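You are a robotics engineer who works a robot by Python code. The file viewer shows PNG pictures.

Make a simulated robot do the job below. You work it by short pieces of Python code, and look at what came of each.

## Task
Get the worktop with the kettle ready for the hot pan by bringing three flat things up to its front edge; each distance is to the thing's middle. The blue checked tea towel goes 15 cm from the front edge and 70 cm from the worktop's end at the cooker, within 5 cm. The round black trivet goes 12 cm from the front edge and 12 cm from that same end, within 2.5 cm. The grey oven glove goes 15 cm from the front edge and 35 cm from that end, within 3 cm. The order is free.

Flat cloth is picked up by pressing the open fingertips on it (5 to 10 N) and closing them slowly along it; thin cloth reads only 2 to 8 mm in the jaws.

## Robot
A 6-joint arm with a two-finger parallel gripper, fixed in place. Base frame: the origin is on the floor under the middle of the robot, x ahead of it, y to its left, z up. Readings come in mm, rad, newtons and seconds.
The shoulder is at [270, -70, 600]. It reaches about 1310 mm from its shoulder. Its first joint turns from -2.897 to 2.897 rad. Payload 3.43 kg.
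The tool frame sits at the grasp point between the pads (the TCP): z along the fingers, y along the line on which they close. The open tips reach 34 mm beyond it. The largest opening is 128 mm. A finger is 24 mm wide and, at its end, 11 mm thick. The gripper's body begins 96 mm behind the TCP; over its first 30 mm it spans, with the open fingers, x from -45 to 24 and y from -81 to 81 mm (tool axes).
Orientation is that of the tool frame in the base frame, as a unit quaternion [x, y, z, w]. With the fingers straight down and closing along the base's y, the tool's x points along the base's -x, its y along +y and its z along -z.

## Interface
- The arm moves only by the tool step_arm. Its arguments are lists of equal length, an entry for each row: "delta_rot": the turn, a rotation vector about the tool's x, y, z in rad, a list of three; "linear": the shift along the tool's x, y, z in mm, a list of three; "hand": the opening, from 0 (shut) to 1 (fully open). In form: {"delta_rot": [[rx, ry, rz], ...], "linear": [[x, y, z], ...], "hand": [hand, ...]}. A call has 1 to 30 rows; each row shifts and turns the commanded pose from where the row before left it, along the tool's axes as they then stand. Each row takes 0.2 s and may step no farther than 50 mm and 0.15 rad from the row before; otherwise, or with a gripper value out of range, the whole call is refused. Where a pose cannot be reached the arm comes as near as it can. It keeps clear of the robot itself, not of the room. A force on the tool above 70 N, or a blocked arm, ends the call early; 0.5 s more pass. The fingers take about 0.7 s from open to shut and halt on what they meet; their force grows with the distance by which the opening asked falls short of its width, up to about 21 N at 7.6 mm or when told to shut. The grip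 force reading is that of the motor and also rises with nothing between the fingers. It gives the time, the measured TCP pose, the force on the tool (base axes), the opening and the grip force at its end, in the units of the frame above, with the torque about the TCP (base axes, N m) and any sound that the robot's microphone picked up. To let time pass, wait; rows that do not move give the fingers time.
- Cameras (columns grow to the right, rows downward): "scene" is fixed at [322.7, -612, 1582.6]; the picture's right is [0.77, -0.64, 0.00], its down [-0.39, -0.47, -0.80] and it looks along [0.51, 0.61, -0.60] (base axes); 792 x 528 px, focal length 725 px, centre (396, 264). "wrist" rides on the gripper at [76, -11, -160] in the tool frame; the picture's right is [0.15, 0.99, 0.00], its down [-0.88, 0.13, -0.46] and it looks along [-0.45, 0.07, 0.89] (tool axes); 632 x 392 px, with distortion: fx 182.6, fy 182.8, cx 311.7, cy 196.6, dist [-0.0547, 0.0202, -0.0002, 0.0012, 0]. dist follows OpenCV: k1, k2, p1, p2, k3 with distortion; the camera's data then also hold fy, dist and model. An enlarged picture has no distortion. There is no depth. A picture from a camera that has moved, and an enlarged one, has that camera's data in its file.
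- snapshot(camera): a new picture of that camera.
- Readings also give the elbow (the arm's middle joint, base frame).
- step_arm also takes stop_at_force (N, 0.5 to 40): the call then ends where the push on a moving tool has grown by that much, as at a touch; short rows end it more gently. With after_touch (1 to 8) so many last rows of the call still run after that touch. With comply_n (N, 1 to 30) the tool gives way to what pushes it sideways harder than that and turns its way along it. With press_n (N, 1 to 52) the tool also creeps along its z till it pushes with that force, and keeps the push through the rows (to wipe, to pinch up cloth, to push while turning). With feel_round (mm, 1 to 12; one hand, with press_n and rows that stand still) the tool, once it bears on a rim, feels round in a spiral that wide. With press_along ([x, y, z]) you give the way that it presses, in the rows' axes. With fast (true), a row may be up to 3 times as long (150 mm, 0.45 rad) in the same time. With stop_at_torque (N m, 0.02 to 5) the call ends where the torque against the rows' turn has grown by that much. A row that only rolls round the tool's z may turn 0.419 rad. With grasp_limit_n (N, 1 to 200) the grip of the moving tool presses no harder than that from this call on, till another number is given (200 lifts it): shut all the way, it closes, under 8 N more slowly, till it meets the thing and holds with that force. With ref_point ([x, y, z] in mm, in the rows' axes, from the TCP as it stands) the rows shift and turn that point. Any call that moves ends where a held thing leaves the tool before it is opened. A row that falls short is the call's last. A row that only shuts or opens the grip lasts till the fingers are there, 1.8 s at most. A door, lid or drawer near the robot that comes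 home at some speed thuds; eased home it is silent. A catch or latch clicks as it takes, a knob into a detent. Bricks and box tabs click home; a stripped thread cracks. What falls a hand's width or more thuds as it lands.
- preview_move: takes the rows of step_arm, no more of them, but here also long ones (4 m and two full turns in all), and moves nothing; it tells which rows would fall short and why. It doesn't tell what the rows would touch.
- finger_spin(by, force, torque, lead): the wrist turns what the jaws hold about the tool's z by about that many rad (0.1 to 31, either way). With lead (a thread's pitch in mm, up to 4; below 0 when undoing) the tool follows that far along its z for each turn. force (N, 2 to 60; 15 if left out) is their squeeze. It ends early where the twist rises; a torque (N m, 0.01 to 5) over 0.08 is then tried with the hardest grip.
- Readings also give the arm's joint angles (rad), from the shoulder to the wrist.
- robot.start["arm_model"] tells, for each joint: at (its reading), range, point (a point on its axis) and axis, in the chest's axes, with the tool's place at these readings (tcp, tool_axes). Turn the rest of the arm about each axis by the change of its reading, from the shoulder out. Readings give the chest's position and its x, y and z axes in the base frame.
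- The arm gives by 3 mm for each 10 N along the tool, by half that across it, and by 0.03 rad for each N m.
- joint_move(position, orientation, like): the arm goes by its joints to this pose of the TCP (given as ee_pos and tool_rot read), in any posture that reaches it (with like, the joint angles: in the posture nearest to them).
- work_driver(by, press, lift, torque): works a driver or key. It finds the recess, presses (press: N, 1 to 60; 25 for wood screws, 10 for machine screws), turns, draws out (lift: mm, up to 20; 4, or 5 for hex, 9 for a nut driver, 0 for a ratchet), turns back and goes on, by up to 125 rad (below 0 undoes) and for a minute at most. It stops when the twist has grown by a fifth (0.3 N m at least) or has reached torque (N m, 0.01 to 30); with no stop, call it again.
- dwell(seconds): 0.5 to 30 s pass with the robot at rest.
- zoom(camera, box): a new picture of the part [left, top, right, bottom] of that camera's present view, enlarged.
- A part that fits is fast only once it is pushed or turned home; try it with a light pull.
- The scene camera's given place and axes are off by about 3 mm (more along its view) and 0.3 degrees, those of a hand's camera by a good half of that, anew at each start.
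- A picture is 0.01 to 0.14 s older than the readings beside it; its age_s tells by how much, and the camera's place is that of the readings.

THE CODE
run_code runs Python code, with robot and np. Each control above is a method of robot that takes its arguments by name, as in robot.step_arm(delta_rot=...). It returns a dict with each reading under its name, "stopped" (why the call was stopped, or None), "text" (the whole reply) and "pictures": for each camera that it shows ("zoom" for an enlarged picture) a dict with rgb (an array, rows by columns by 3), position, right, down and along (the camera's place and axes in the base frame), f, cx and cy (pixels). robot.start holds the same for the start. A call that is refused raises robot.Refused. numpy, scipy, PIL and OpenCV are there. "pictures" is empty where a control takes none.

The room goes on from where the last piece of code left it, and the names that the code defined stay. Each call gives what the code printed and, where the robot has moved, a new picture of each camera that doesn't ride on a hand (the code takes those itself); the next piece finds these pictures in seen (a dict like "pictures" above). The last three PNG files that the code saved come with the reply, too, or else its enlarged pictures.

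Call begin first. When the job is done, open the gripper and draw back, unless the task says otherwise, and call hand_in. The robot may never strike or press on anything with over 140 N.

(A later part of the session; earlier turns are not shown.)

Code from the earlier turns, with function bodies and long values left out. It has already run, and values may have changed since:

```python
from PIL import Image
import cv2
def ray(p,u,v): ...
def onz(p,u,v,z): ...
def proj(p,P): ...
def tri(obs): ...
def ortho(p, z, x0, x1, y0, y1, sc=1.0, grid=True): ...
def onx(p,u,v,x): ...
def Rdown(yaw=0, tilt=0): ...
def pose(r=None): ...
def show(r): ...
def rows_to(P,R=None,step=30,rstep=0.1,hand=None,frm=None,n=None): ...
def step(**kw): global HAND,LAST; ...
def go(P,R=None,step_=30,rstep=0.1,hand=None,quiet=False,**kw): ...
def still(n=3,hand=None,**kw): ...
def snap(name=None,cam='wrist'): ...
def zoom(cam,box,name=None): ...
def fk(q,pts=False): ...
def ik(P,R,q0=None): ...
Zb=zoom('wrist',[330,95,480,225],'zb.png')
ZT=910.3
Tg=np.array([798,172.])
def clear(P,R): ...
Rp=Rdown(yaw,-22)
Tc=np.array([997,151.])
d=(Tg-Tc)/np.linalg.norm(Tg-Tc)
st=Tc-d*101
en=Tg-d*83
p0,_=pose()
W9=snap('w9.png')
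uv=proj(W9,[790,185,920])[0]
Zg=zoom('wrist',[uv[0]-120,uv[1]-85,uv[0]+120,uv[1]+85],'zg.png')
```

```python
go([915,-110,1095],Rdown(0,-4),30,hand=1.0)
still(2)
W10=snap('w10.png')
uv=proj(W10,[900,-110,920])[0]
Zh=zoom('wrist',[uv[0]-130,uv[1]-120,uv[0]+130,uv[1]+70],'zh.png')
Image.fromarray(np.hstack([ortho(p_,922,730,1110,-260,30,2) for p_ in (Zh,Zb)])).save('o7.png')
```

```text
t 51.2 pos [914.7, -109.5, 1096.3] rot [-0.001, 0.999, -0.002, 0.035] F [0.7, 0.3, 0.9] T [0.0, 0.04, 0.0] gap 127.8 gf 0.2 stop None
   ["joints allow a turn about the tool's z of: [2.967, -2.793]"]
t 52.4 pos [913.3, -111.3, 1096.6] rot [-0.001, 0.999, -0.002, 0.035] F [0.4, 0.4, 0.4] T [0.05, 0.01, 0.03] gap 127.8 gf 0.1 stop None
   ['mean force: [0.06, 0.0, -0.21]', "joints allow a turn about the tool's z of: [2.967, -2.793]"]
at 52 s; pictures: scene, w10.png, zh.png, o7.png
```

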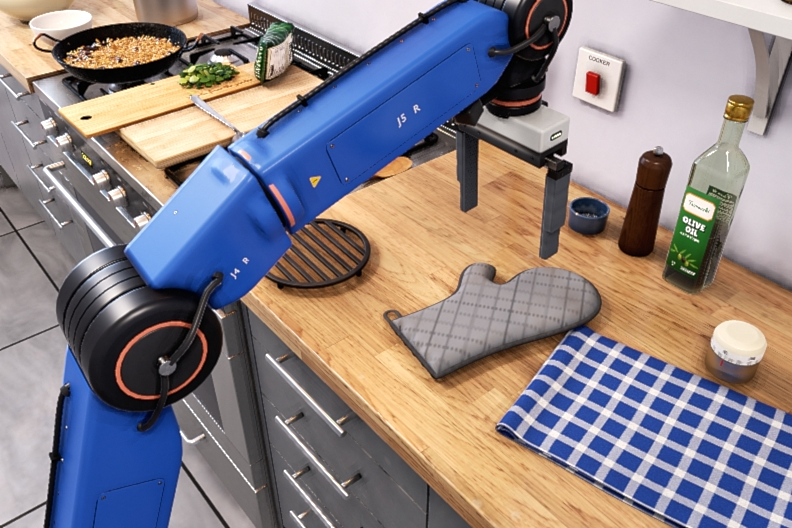

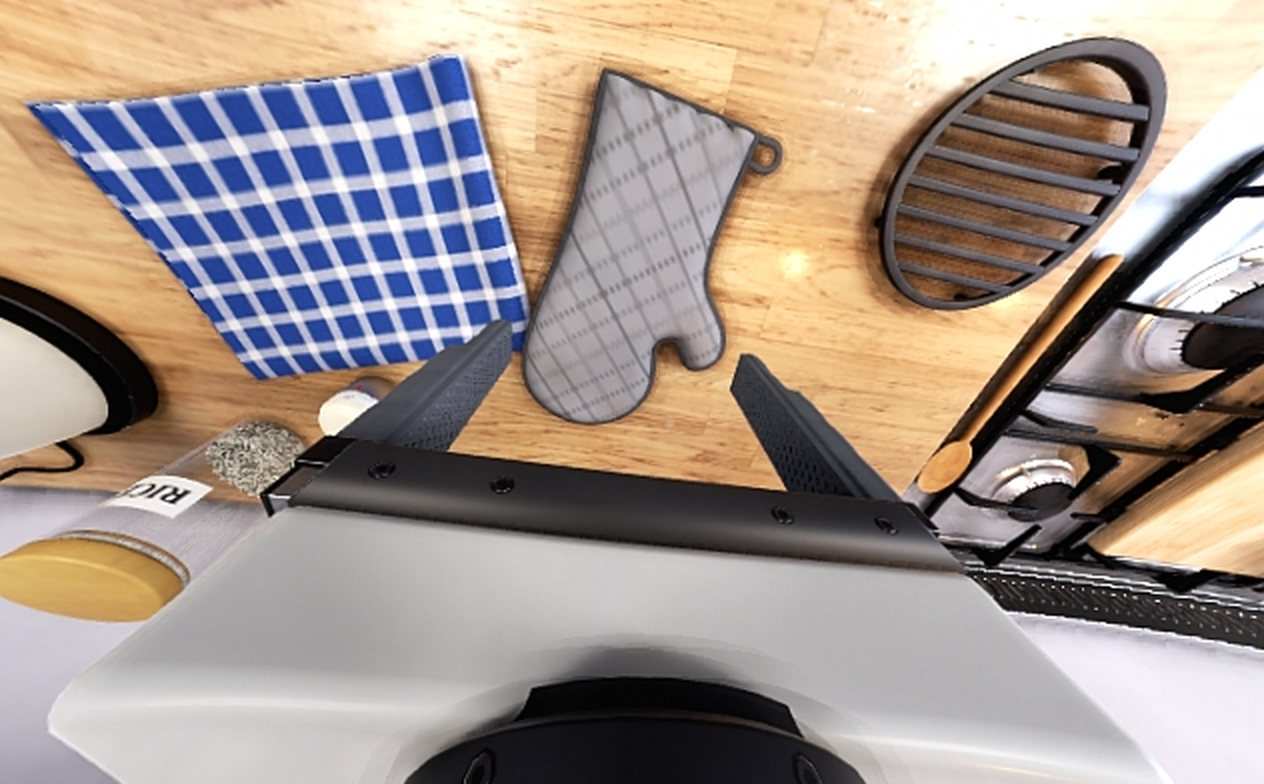

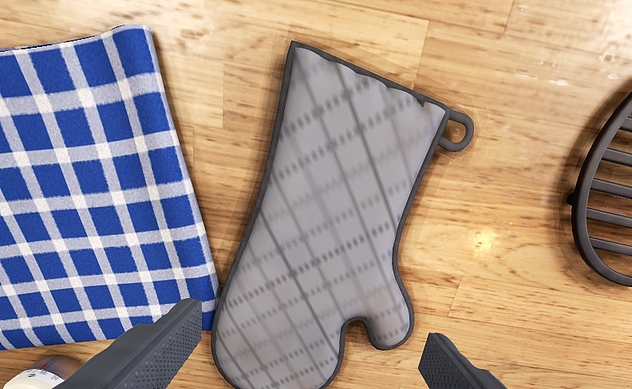

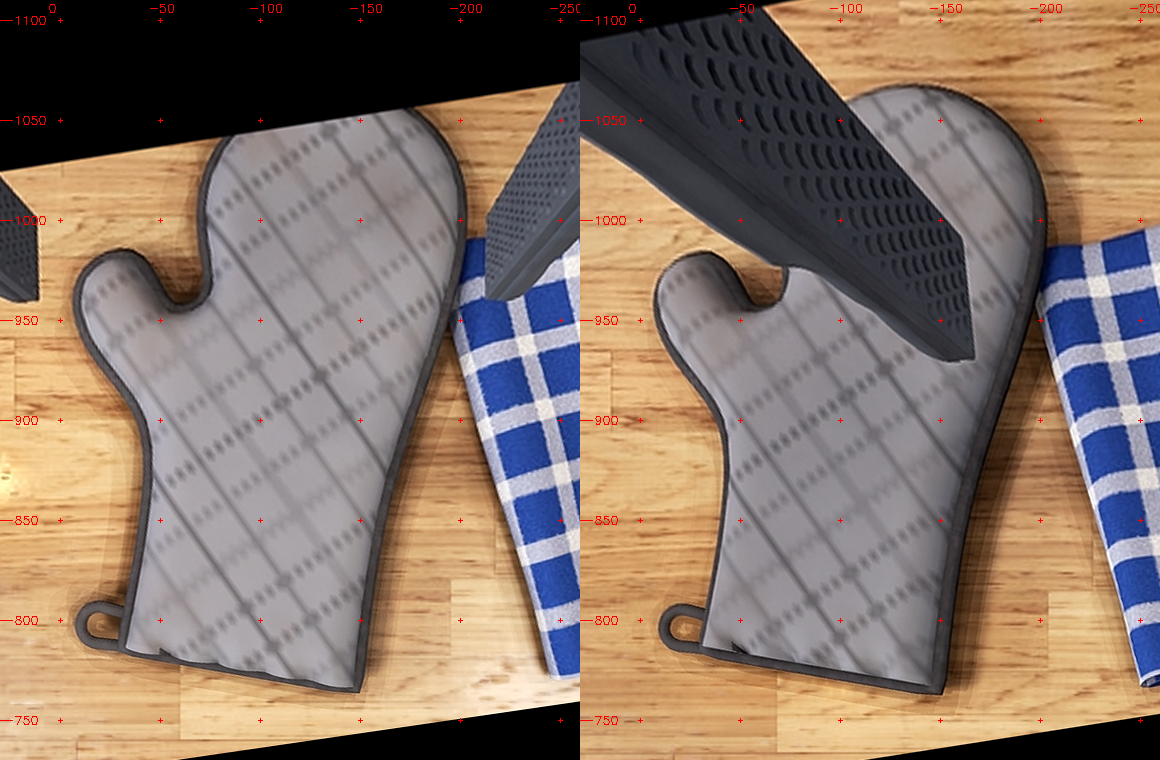

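```python
from scipy import ndimage as ndi
def glove_mask(p,z,x0,x1,y0,y1,seed,sc=2):
    im=ortho(p,z,x0,x1,y0,y1,sc,grid=False).astype(float)
    sat=(im.max(2)-im.min(2))/(im.max(2)+1)
    m=(sat<0.22)&(im.max(2)>20)
    m=ndi.binary_opening(ndi.binary_fill_holes(ndi.binary_closing(m,iterations=2)),iterations=22)
    lab,_=ndi.label(m);m=lab==lab[int((x1-seed[0])*sc),int((y1-seed[1])*sc)]
    return im,m
im=ortho(W10,923,730,1110,-260,30,2,grid=False)
# outline by colour
f=im.astype(float);sat=(f.max(2)-f.min(2))/(f.max(2)+1)
m=ndi.binary_fill_holes(ndi.binary_closing(sat<0.25,iterations=2))
m[:, int((30+205)*2):]=0; m[:,:int(30*2)+6]=0
m=cv2.morphologyEx(m.astype(np.uint8),cv2.MORPH_OPEN,cv2.getStructuringElement(cv2.MORPH_ELLIPSE,(15,15)))>0
lab,_=ndi.label(m);m=lab==lab[int((1110-920)*2),int((30+110)*2)]
rr,cc=np.nonzero(m);G=np.stack([1110-rr/2,30-cc/2],-1)
print('centroid',G.mean(0),'bbox',G.min(0),G.max(0),(G.min(0)+G.max(0))/2)
a=np.radians(-10);U=np.array([[np.cos(a),np.sin(a)],[-np.sin(a),np.cos(a)]]);L=G@U.T
print('own-axes box centre',((L.min(0)+L.max(0))/2)@U,L.max(0)-L.min(0))
for t in range(20,160,12):
    sel=np.abs(L[:,0]-L[:,0].min()-t)<12
    print(t,round(L[sel,1].max()-L[sel,1].min(),1),np.array([L[:,0].min()+t,(L[sel,1].max()+L[sel,1].min())/2])@U)
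o=im.copy();o[m^ndi.binary_erosion(m)]=[255,0,0];Image.fromarray(o).save('g.png')
```

```text
centroid [ 916.661 -111.494] bbox [ 765.  -204.5] [1065.5   -9.5] [ 915.25 -107.  ]
own-axes box centre [ 921.888 -102.131] [296.588 197.073]
20 143.3 [795.168 -81.985]
32 138.6 [806.593 -86.294]
44 120.0 [816.989 -96.438]
56 119.5 [828.854 -98.254]
68 119.7 [840.759 -99.841]
80 120.8 [ 852.652 -101.499]
92 124.1 [ 864.646 -102.586]
104 131.1 [ 876.848 -102.489]
116 142.5 [ 889.455 -100.097]
128 157.0 [902.228 -96.762]
140 169.1 [914.772 -94.726]
152 177.2 [926.959 -94.715]
at 52 s; pictures: g.png
```

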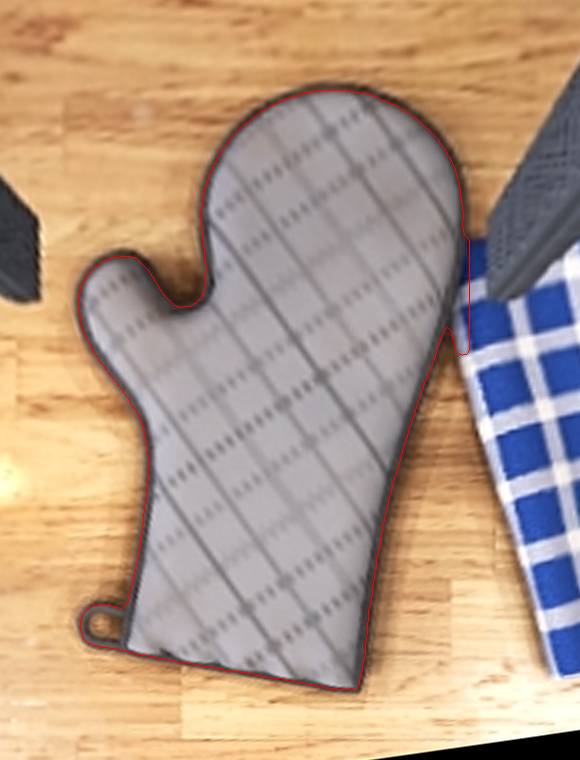

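```python
Rg=Rdown(-10)
go([915,-110,1000],Rg,20,hand=70/128)
still(2)
r=go([915,-110,950],Rg,2.5,stop_at_force=3)
still(3)
W11=snap('w11.png')
Zi=zoom('scene',[380,200,620,400],'zi.png')
```

```text
t 53.9 pos [917.1, -106.8, 1001.0] rot [0.09, 0.996, 0.003, -0.001] F [-0.2, 0.3, 0.1] T [0.0, 0.05, 0.01] gap 69.7 gf 0.0 stop None
   ["joints allow a turn about the tool's z of: [2.793, -3.142]"]
t 54.3 pos [917.4, -106.9, 1000.9] rot [0.089, 0.996, 0.003, -0.001] F [0.2, 0.0, -0.6] T [0.03, 0.04, 0.03] gap 69.7 gf 0.2 stop None
   ['mean force: [-0.16, 0.17, -0.25]', "joints allow a turn about the tool's z of: [2.793, -3.142]"]
t 57.7 pos [914.3, -109.7, 970.1] rot [0.089, 0.996, 0.0, 0.003] F [0.2, 0.5, -0.3] T [-0.04, 0.02, 0.01] gap 69.7 gf 0.1 stop stopped in row 14: the force on the tool changed by as much as was asked; the commanded pose now lies on the row's line, as far along as the tool got
   ["joints allow a turn about the tool's z of: [2.793, -2.967]", "stopped in row 14: the force on the tool changed by as much as was asked; the commanded pose now lies on the row's line, as far along as the tool got"]
t 58.3 pos [914.3, -109.8, 970.3] rot [0.089, 0.996, 0.0, 0.003] F [-0.2, -0.8, 0.8] T [-0.01, -0.03, 0.03] gap 69.7 gf 0.1 stop None
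   ['mean force: [0.0, 0.42, 0.46]', "joints allow a turn about the tool's z of: [2.793, -2.967]"]
at 58 s; pictures: scene, w11.png, zi.png
```

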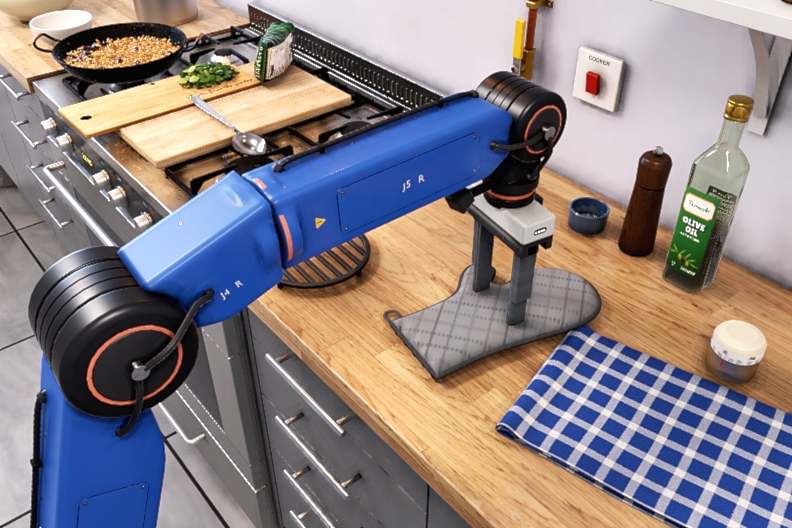

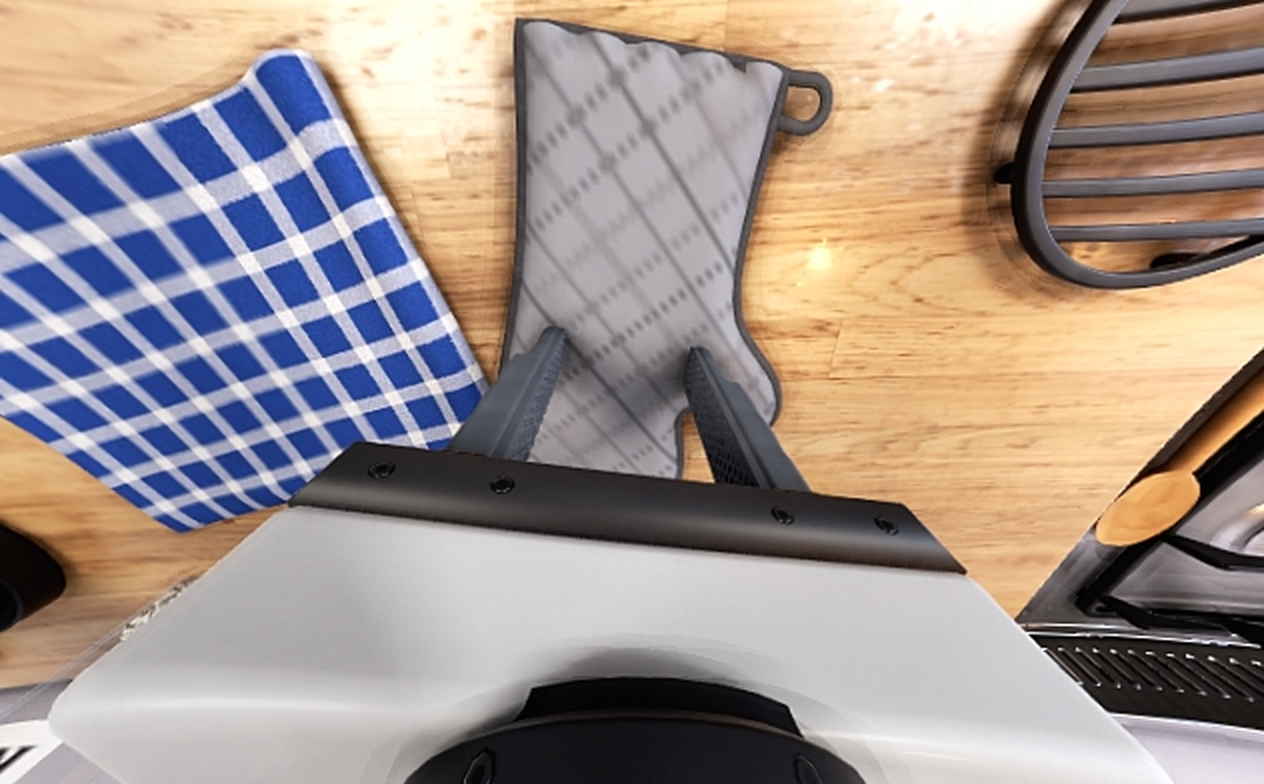

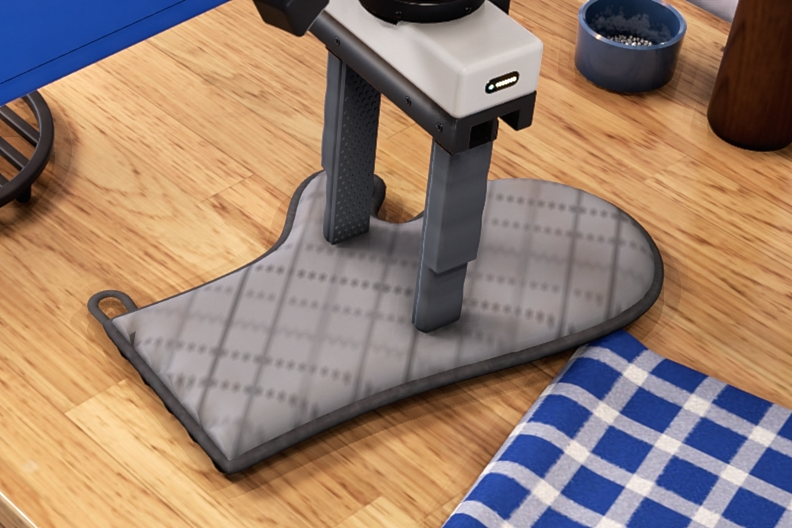

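```python
still(4,press_n=5)
p0,_=pose();Gs=p0.copy()
r=go(p0+[-22,28,0],None,4,press_n=5)
still(3)
W12=snap('w12.png')
```

```text
t 59.6 pos [915.3, -108.9, 967.5] rot [0.087, 0.996, -0.001, 0.003] F [-1.8, 0.7, 1.5] T [-0.1, 0.07, -0.04] gap 69.7 gf 0.1 stop None
   ['mean force: [0.36, -0.4, 2.59]', "joints allow a turn about the tool's z of: [2.793, -2.967]"]
t 61.8 pos [894.0, -81.7, 969.8] rot [0.09, 0.996, 0.0, 0.005] F [1.6, -2.4, 8.2] T [0.11, -0.14, 0.02] gap 69.2 gf 0.1 stop None
   ["joints allow a turn about the tool's z of: [2.793, -3.142]"]
t 62.5 pos [893.5, -82.4, 968.5] rot [0.09, 0.996, 0.003, 0.004] F [1.1, -3.1, 8.8] T [0.27, -0.18, -0.11] gap 68.8 gf 0.1 stop None
   ['mean force: [0.55, -2.67, 7.18]', "joints allow a turn about the tool's z of: [2.793, -3.142]"]
at 63 s; pictures: scene, w12.png
```

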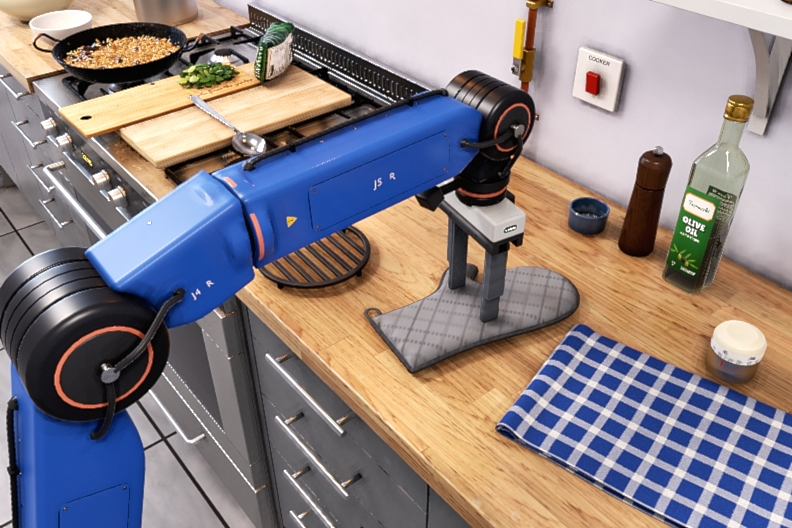

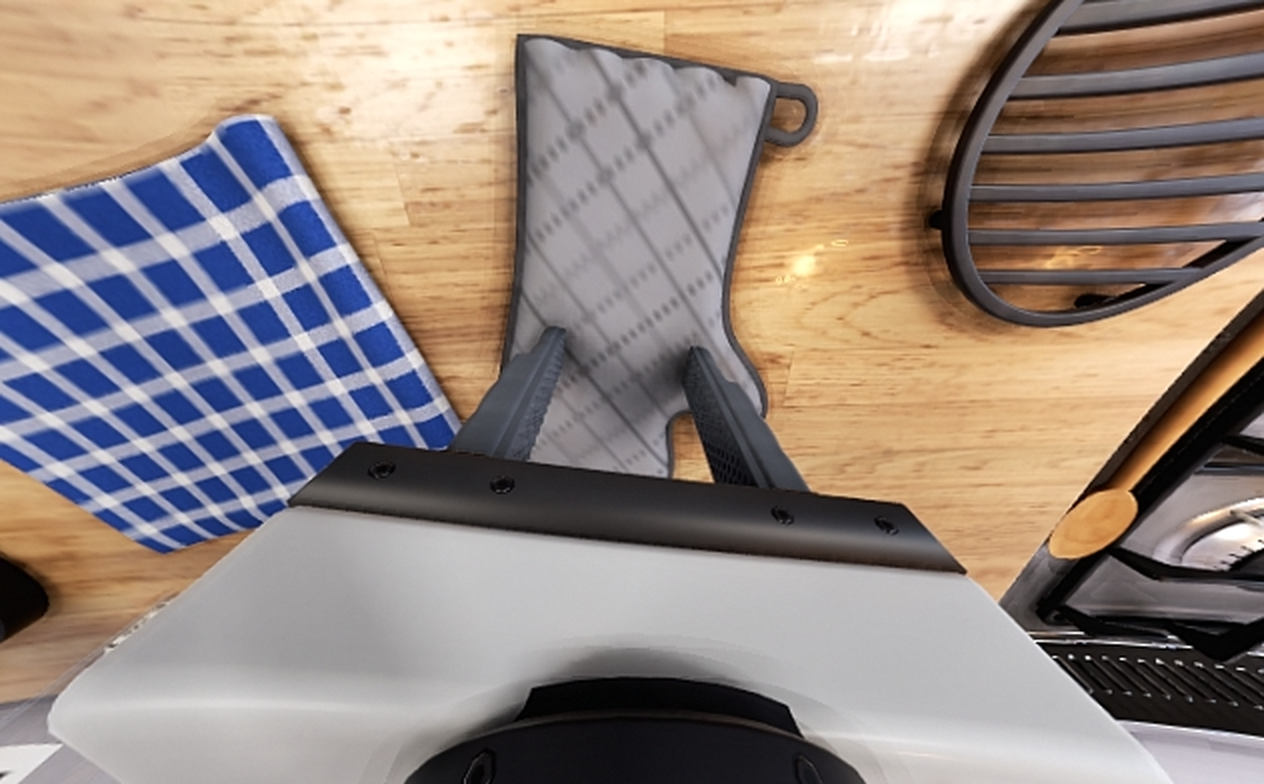

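```python
p0,_=pose()
r=go([826,-54,p0[2]],Rdown(-1),4,press_n=5)
still(2)
W13=snap()
p0,_=pose()
go([p0[0],p0[1],995],None,8)
go([870,-57,1100],Rdown(0,-2),25,hand=1.0)
still(2)
W14=snap('w14.png')
Image.fromarray(ortho(W14,923,640,1040,-300,320,2)).save('o8.png')
```

```text
t 66.8 pos [825.4, -53.8, 967.7] rot [0.004, 1.0, -0.007, 0.0] F [0.6, -2.1, 6.1] T [0.01, -0.06, 0.09] gap 69.2 gf 0.1 stop None
   ["joints allow a turn about the tool's z of: [2.967, -2.967]"]
t 67.3 pos [825.1, -54.8, 968.6] rot [0.005, 1.0, -0.004, -0.001] F [-1.1, -3.1, 10.5] T [0.12, -0.01, 0.14] gap 68.2 gf 0.0 stop None
   ['mean force: [0.53, -1.46, 7.69]', "joints allow a turn about the tool's z of: [2.967, -2.967]"]
t 68.6 pos [826.3, -53.4, 991.6] rot [0.006, 1.0, -0.005, 0.0] F [0.1, 0.3, 0.9] T [0.05, 0.04, 0.01] gap 69.5 gf 0.1 stop None
   ["joints allow a turn about the tool's z of: [2.967, -2.967]"]
t 70.1 pos [869.5, -58.9, 1099.1] rot [0.002, 1.0, 0.001, 0.016] F [0.5, 0.0, 0.4] T [-0.01, 0.01, 0.0] gap 127.8 gf 0.0 stop None
   ["joints allow a turn about the tool's z of: [2.967, -2.967]"]
t 70.6 pos [869.8, -58.9, 1099.4] rot [0.002, 1.0, 0.001, 0.016] F [0.8, 0.1, 0.3] T [0.04, 0.0, -0.02] gap 127.8 gf 0.1 stop None
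   ['mean force: [-0.09, 0.56, 0.04]', "joints allow a turn about the tool's z of: [2.967, -2.967]"]
at 71 s; pictures: scene, w14.png, o8.png
```

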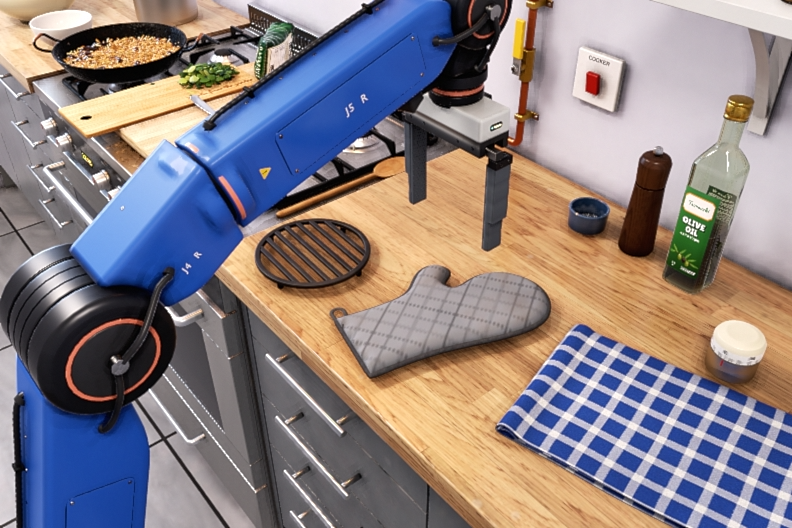

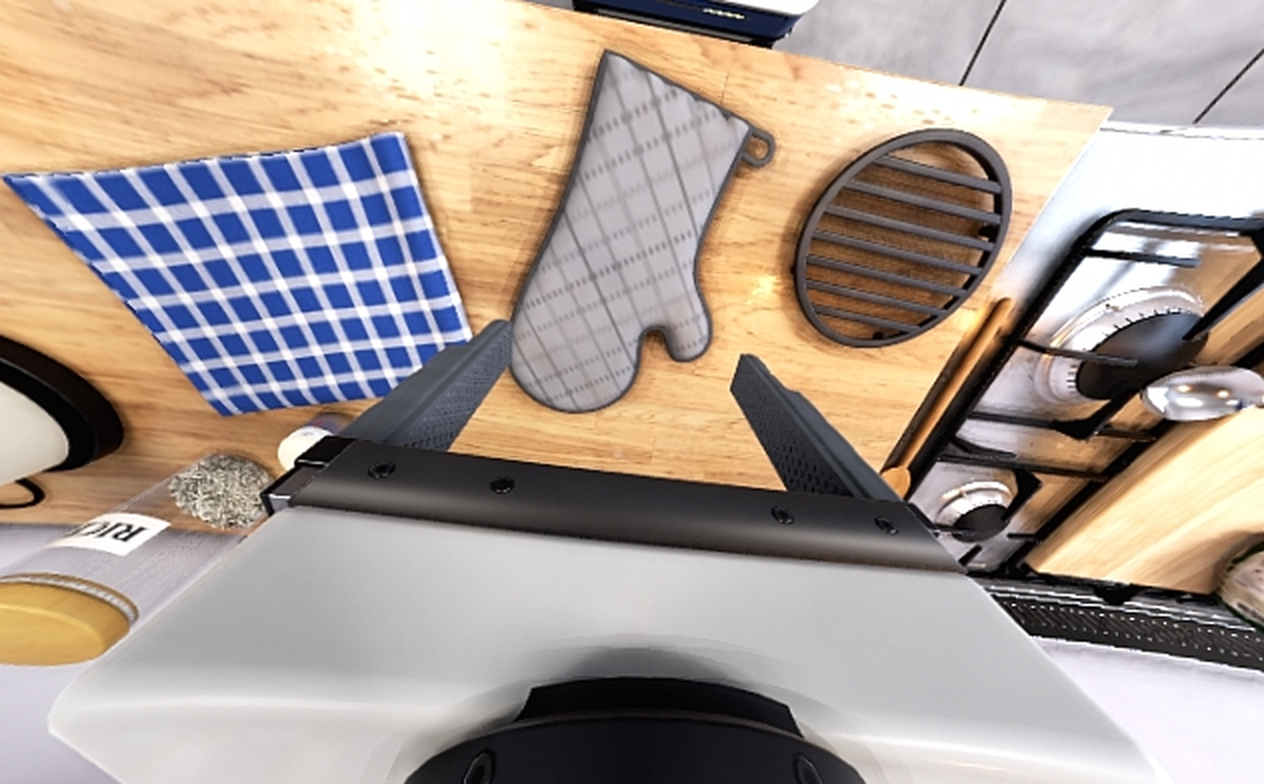

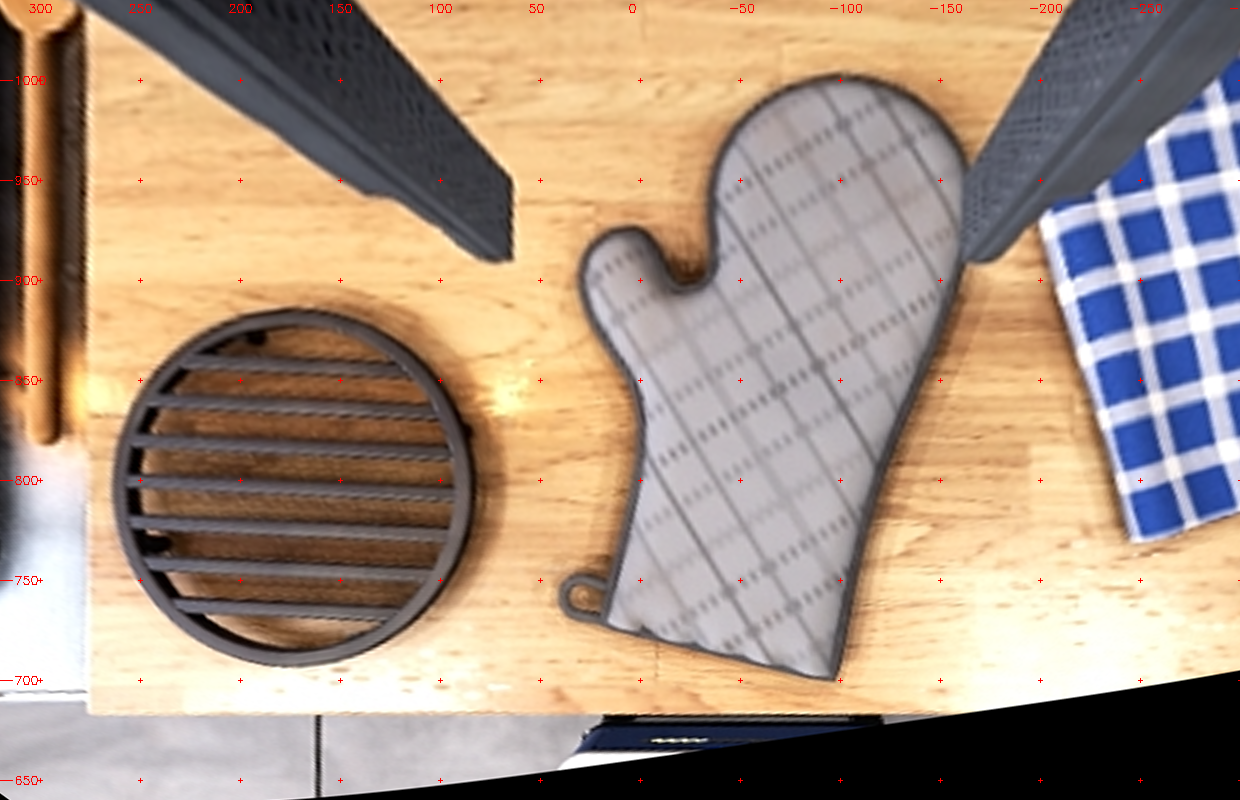

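```python
go([850,-70,1000],Rdown(-12),25,hand=60/128)
go([850,-70,978],Rdown(-12),8)
go([850,-70,955],Rdown(-12),2.5,stop_at_force=3)
still(5,press_n=6)
p0,_=pose()
r=go(p0+[-27,13,0],Rdown(-10),4,press_n=6)
p0,_=pose()
go([p0[0],p0[1],995],None,8)
go([860,-45,1100],Rdown(0,-2),25,hand=1.0)
still(2)
W15=snap('w15.png')
Image.fromarray(ortho(W15,923,640,1040,-300,320,2)).save('o9.png')
```

```text
t 72.1 pos [850.5, -68.9, 1001.6] rot [0.103, 0.995, 0.001, 0.0] F [0.4, -0.3, -0.4] T [-0.01, 0.0, 0.03] gap 59.5 gf 0.0 stop None
   ["joints allow a turn about the tool's z of: [2.793, -3.142]"]
t 73.1 pos [848.8, -70.4, 976.5] rot [0.105, 0.994, 0.001, 0.0] F [1.0, -0.8, 0.0] T [0.0, 0.02, -0.01] gap 59.5 gf 0.0 stop None
   ["joints allow a turn about the tool's z of: [2.793, -3.142]"]
t 74.5 pos [849.6, -69.4, 968.9] rot [0.105, 0.994, 0.001, 0.0] F [0.8, -0.2, 0.6] T [-0.01, 0.03, -0.01] gap 59.5 gf 0.0 stop stopped in row 5: the force on the tool changed by as much as was asked; the commanded pose now lies on the row's line, as far along as the tool got
   ["joints allow a turn about the tool's z of: [2.793, -3.142]", "stopped in row 5: the force on the tool changed by as much as was asked; the commanded pose now lies on the row's line, as far along as the tool got"]
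t 75.7 pos [849.7, -70.0, 967.2] rot [0.106, 0.994, 0.0, -0.001] F [-1.0, -0.7, 3.5] T [-0.09, 0.07, -0.03] gap 59.5 gf 0.0 stop None
   ['mean force: [-0.4, 0.03, 2.65]', "joints allow a turn about the tool's z of: [2.793, -3.142]"]
t 77.8 pos [824.3, -57.4, 964.0] rot [0.085, 0.996, -0.003, -0.002] F [1.8, -1.3, 5.3] T [-0.18, 0.0, 0.08] gap 59.8 gf 1.0 stop None
   ["joints allow a turn about the tool's z of: [2.793, -3.142]"]
t 78.9 pos [822.4, -57.7, 995.4] rot [0.085, 0.996, 0.0, -0.001] F [-0.1, -0.1, -0.1] T [0.0, -0.01, 0.0] gap 59.8 gf 0.0 stop None
   ["joints allow a turn about the tool's z of: [2.793, -3.142]"]
t 80.4 pos [860.2, -44.2, 1098.3] rot [0.0, 1.0, 0.0, 0.018] F [0.8, 0.4, -0.1] T [-0.02, 0.01, -0.01] gap 128.1 gf 0.0 stop None
   ["joints allow a turn about the tool's z of: [2.967, -2.967]"]
t 80.8 pos [860.0, -44.3, 1098.0] rot [0.0, 1.0, 0.0, 0.018] F [-1.0, 0.6, 0.7] T [-0.03, -0.01, -0.05] gap 128.1 gf 0.0 stop None
   ['mean force: [0.07, -0.28, 0.0]', "joints allow a turn about the tool's z of: [2.967, -2.967]"]
at 81 s; pictures: scene, w15.png, o9.png
```

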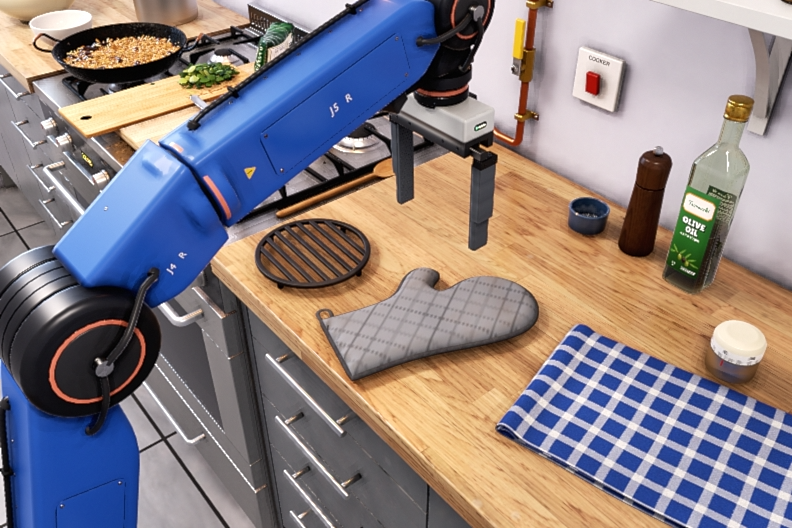

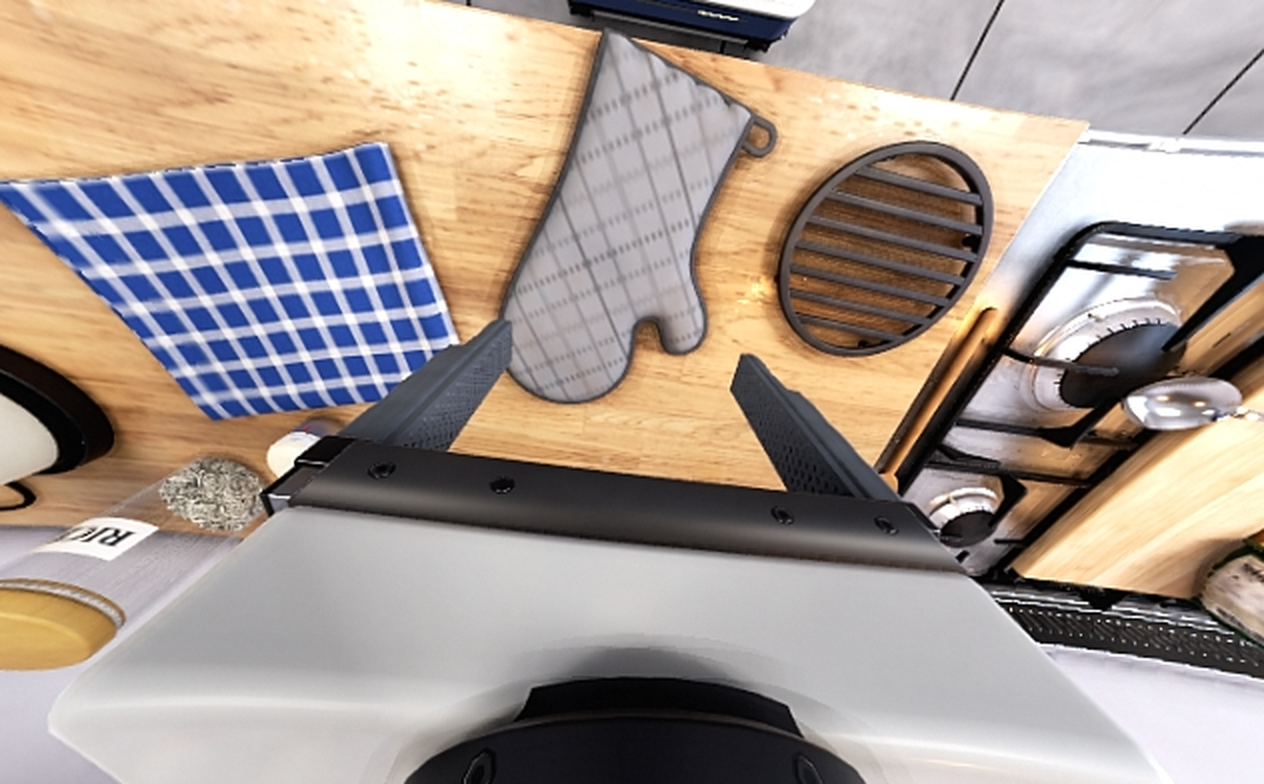

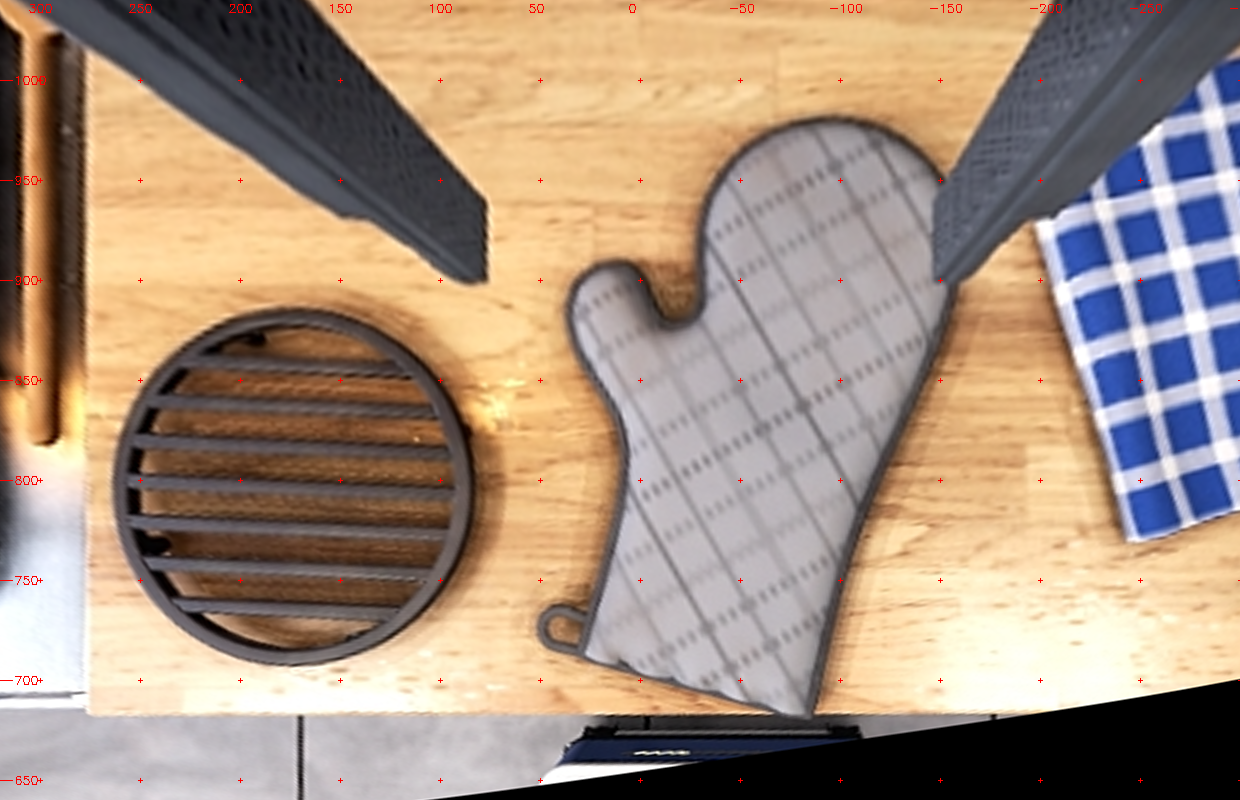

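```python
go([880,-385,1100],Rdown(10,-8),30,hand=1.0)
still(2)
W16=snap('w16.png')
Image.fromarray(ortho(W16,914,640,1160,-760,-100,2)).save('o10.png')
```

```text
t 83.7 pos [880.1, -386.4, 1099.7] rot [-0.086, 0.994, 0.006, 0.07] F [-0.2, -0.5, 0.0] T [0.0, 0.02, -0.03] gap 128.1 gf 0.1 stop None
   ["joints allow a turn about the tool's z of: [3.665, -2.269]"]
t 84.7 pos [880.8, -385.9, 1099.9] rot [-0.086, 0.994, 0.005, 0.069] F [-0.3, -0.6, -0.4] T [0.01, 0.03, 0.01] gap 128.1 gf 0.1 stop None
   ['mean force: [-0.05, 0.14, -0.17]', "joints allow a turn about the tool's z of: [3.665, -2.269]"]
at 85 s; pictures: scene, w16.png, o10.png
```

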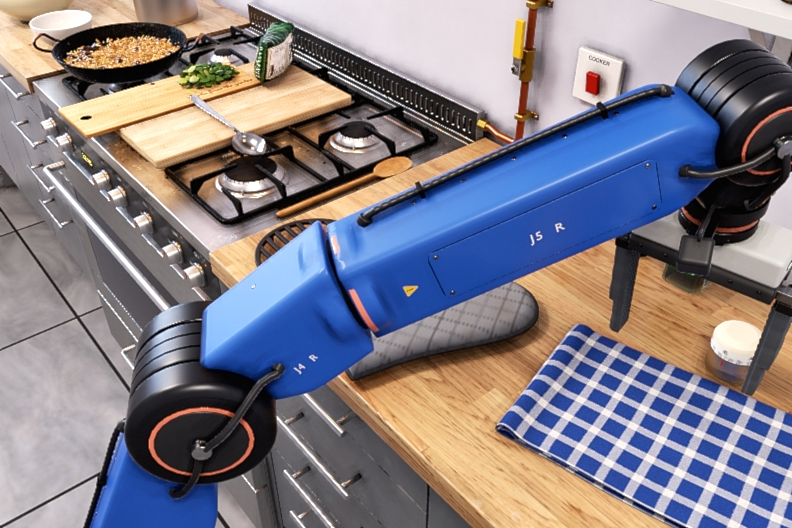

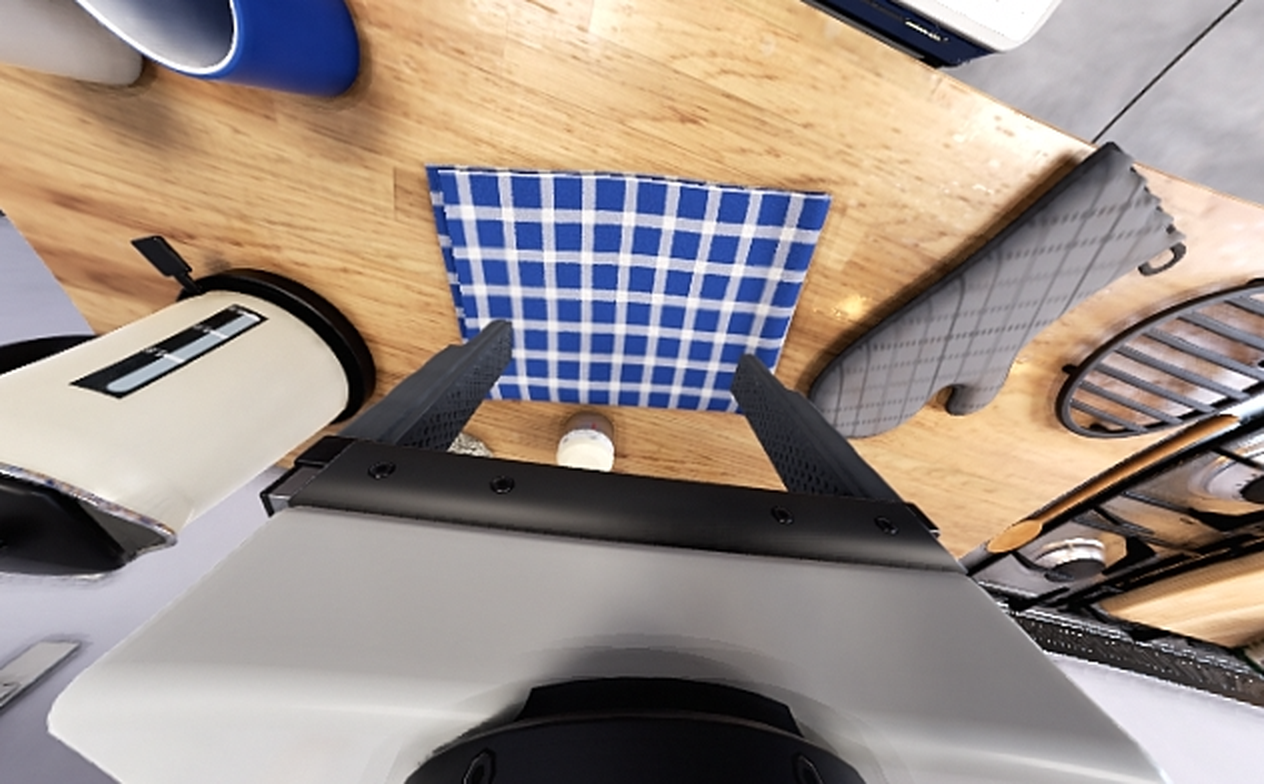

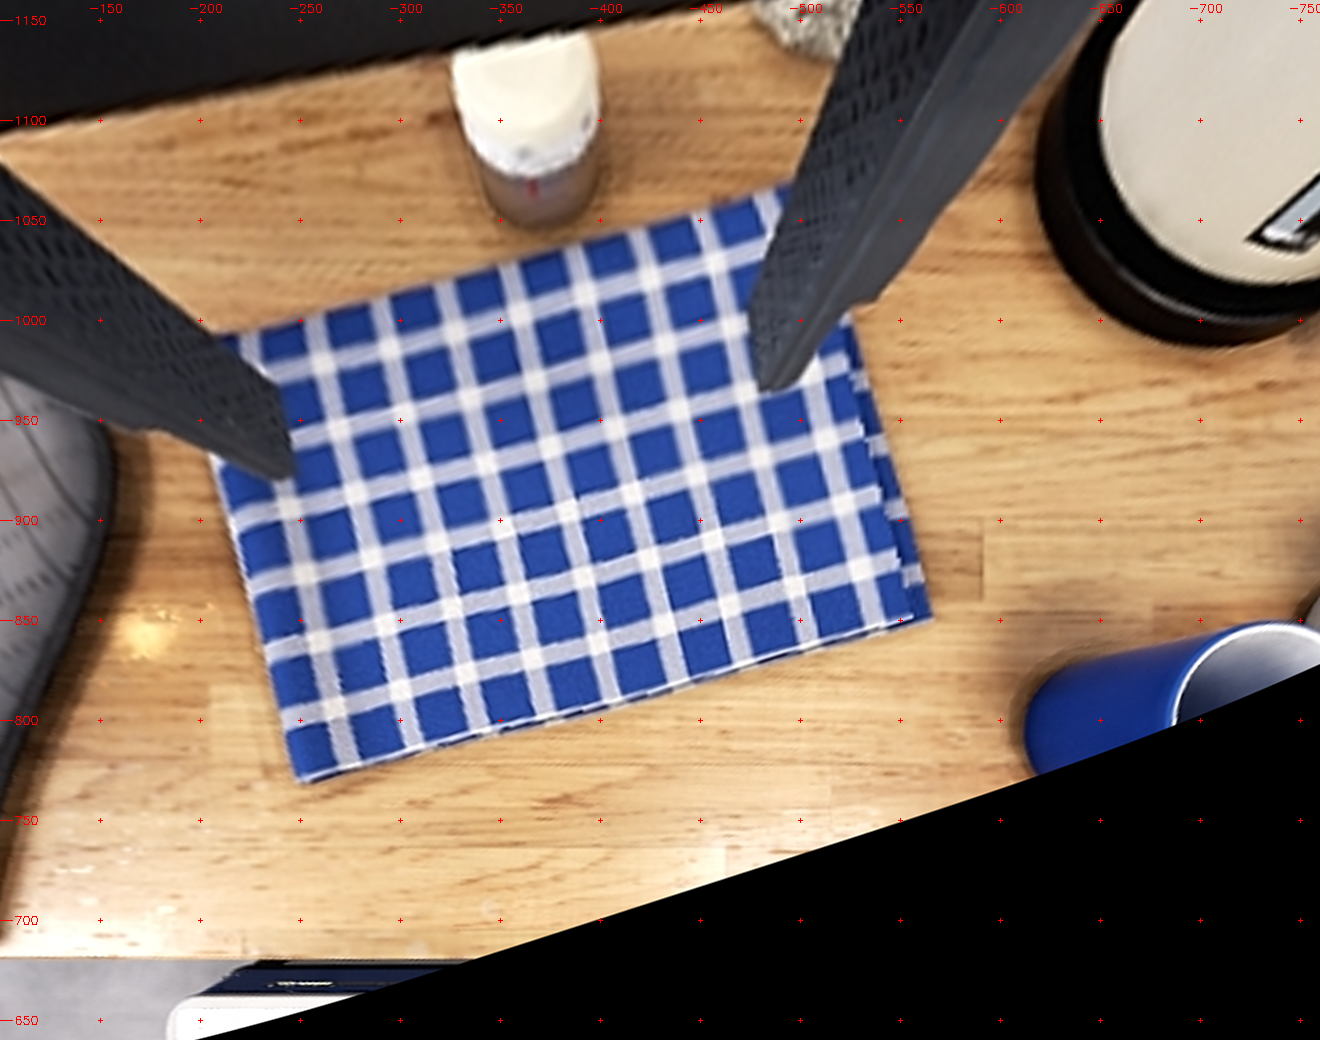

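```python
Rt=Rdown(14.6)
go([840,-400,1000],Rt,25,hand=0.95)
go([840,-400,962],Rt,12)
go([840,-400,938],Rt,2,stop_at_force=3)
still(6,press_n=6)
W17=snap('w17.png')
p0,_=pose();Ts=p0.copy()
r=go(p0+[-24,-6,0],Rt,3,press_n=6)
W18=snap('w18.png')
Image.fromarray(np.hstack([ortho(p_,914,660,1000,-640,-200,1.6) for p_ in (W17,W18)])).save('o11.png')
```

```text
t 86.3 pos [838.0, -398.4, 1000.9] rot [-0.128, 0.992, 0.001, 0.003] F [-0.6, -0.6, 0.0] T [0.02, 0.03, -0.01] gap 122.0 gf 0.1 stop None
   ["joints allow a turn about the tool's z of: [3.665, -2.094]"]
t 87.7 pos [840.5, -399.9, 962.6] rot [-0.128, 0.992, -0.002, -0.001] F [0.0, 0.4, 0.1] T [-0.01, -0.01, 0.01] gap 122.0 gf 0.0 stop None
   ["joints allow a turn about the tool's z of: [3.665, -2.094]"]
t 90.2 pos [841.3, -400.9, 948.8] rot [-0.128, 0.992, -0.002, -0.001] F [-0.3, 0.4, 3.2] T [0.01, 0.0, 0.0] gap 122.0 gf 0.0 stop stopped in row 10: the force on the tool changed by as much as was asked; the commanded pose now lies on the row's line, as far along as the tool got
   ["joints allow a turn about the tool's z of: [3.665, -2.094]", "stopped in row 10: the force on the tool changed by as much as was asked; the commanded pose now lies on the row's line, as far along as the tool got"]
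t 91.5 pos [840.5, -400.6, 949.0] rot [-0.128, 0.992, -0.002, -0.001] F [-0.3, -0.5, 6.5] T [0.0, 0.08, 0.02] gap 122.0 gf 0.1 stop None
   ['mean force: [0.55, -0.93, 5.02]', "joints allow a turn about the tool's z of: [3.665, -2.094]"]
t 93.8 pos [816.6, -405.6, 948.3] rot [-0.126, 0.992, 0.002, 0.002] F [2.0, 1.3, 6.3] T [-0.11, -0.05, 0.03] gap 121.9 gf 0.0 stop None
   ["joints allow a turn about the tool's z of: [3.665, -2.094]"]
at 94 s; pictures: scene, w17.png, w18.png, o11.png
```

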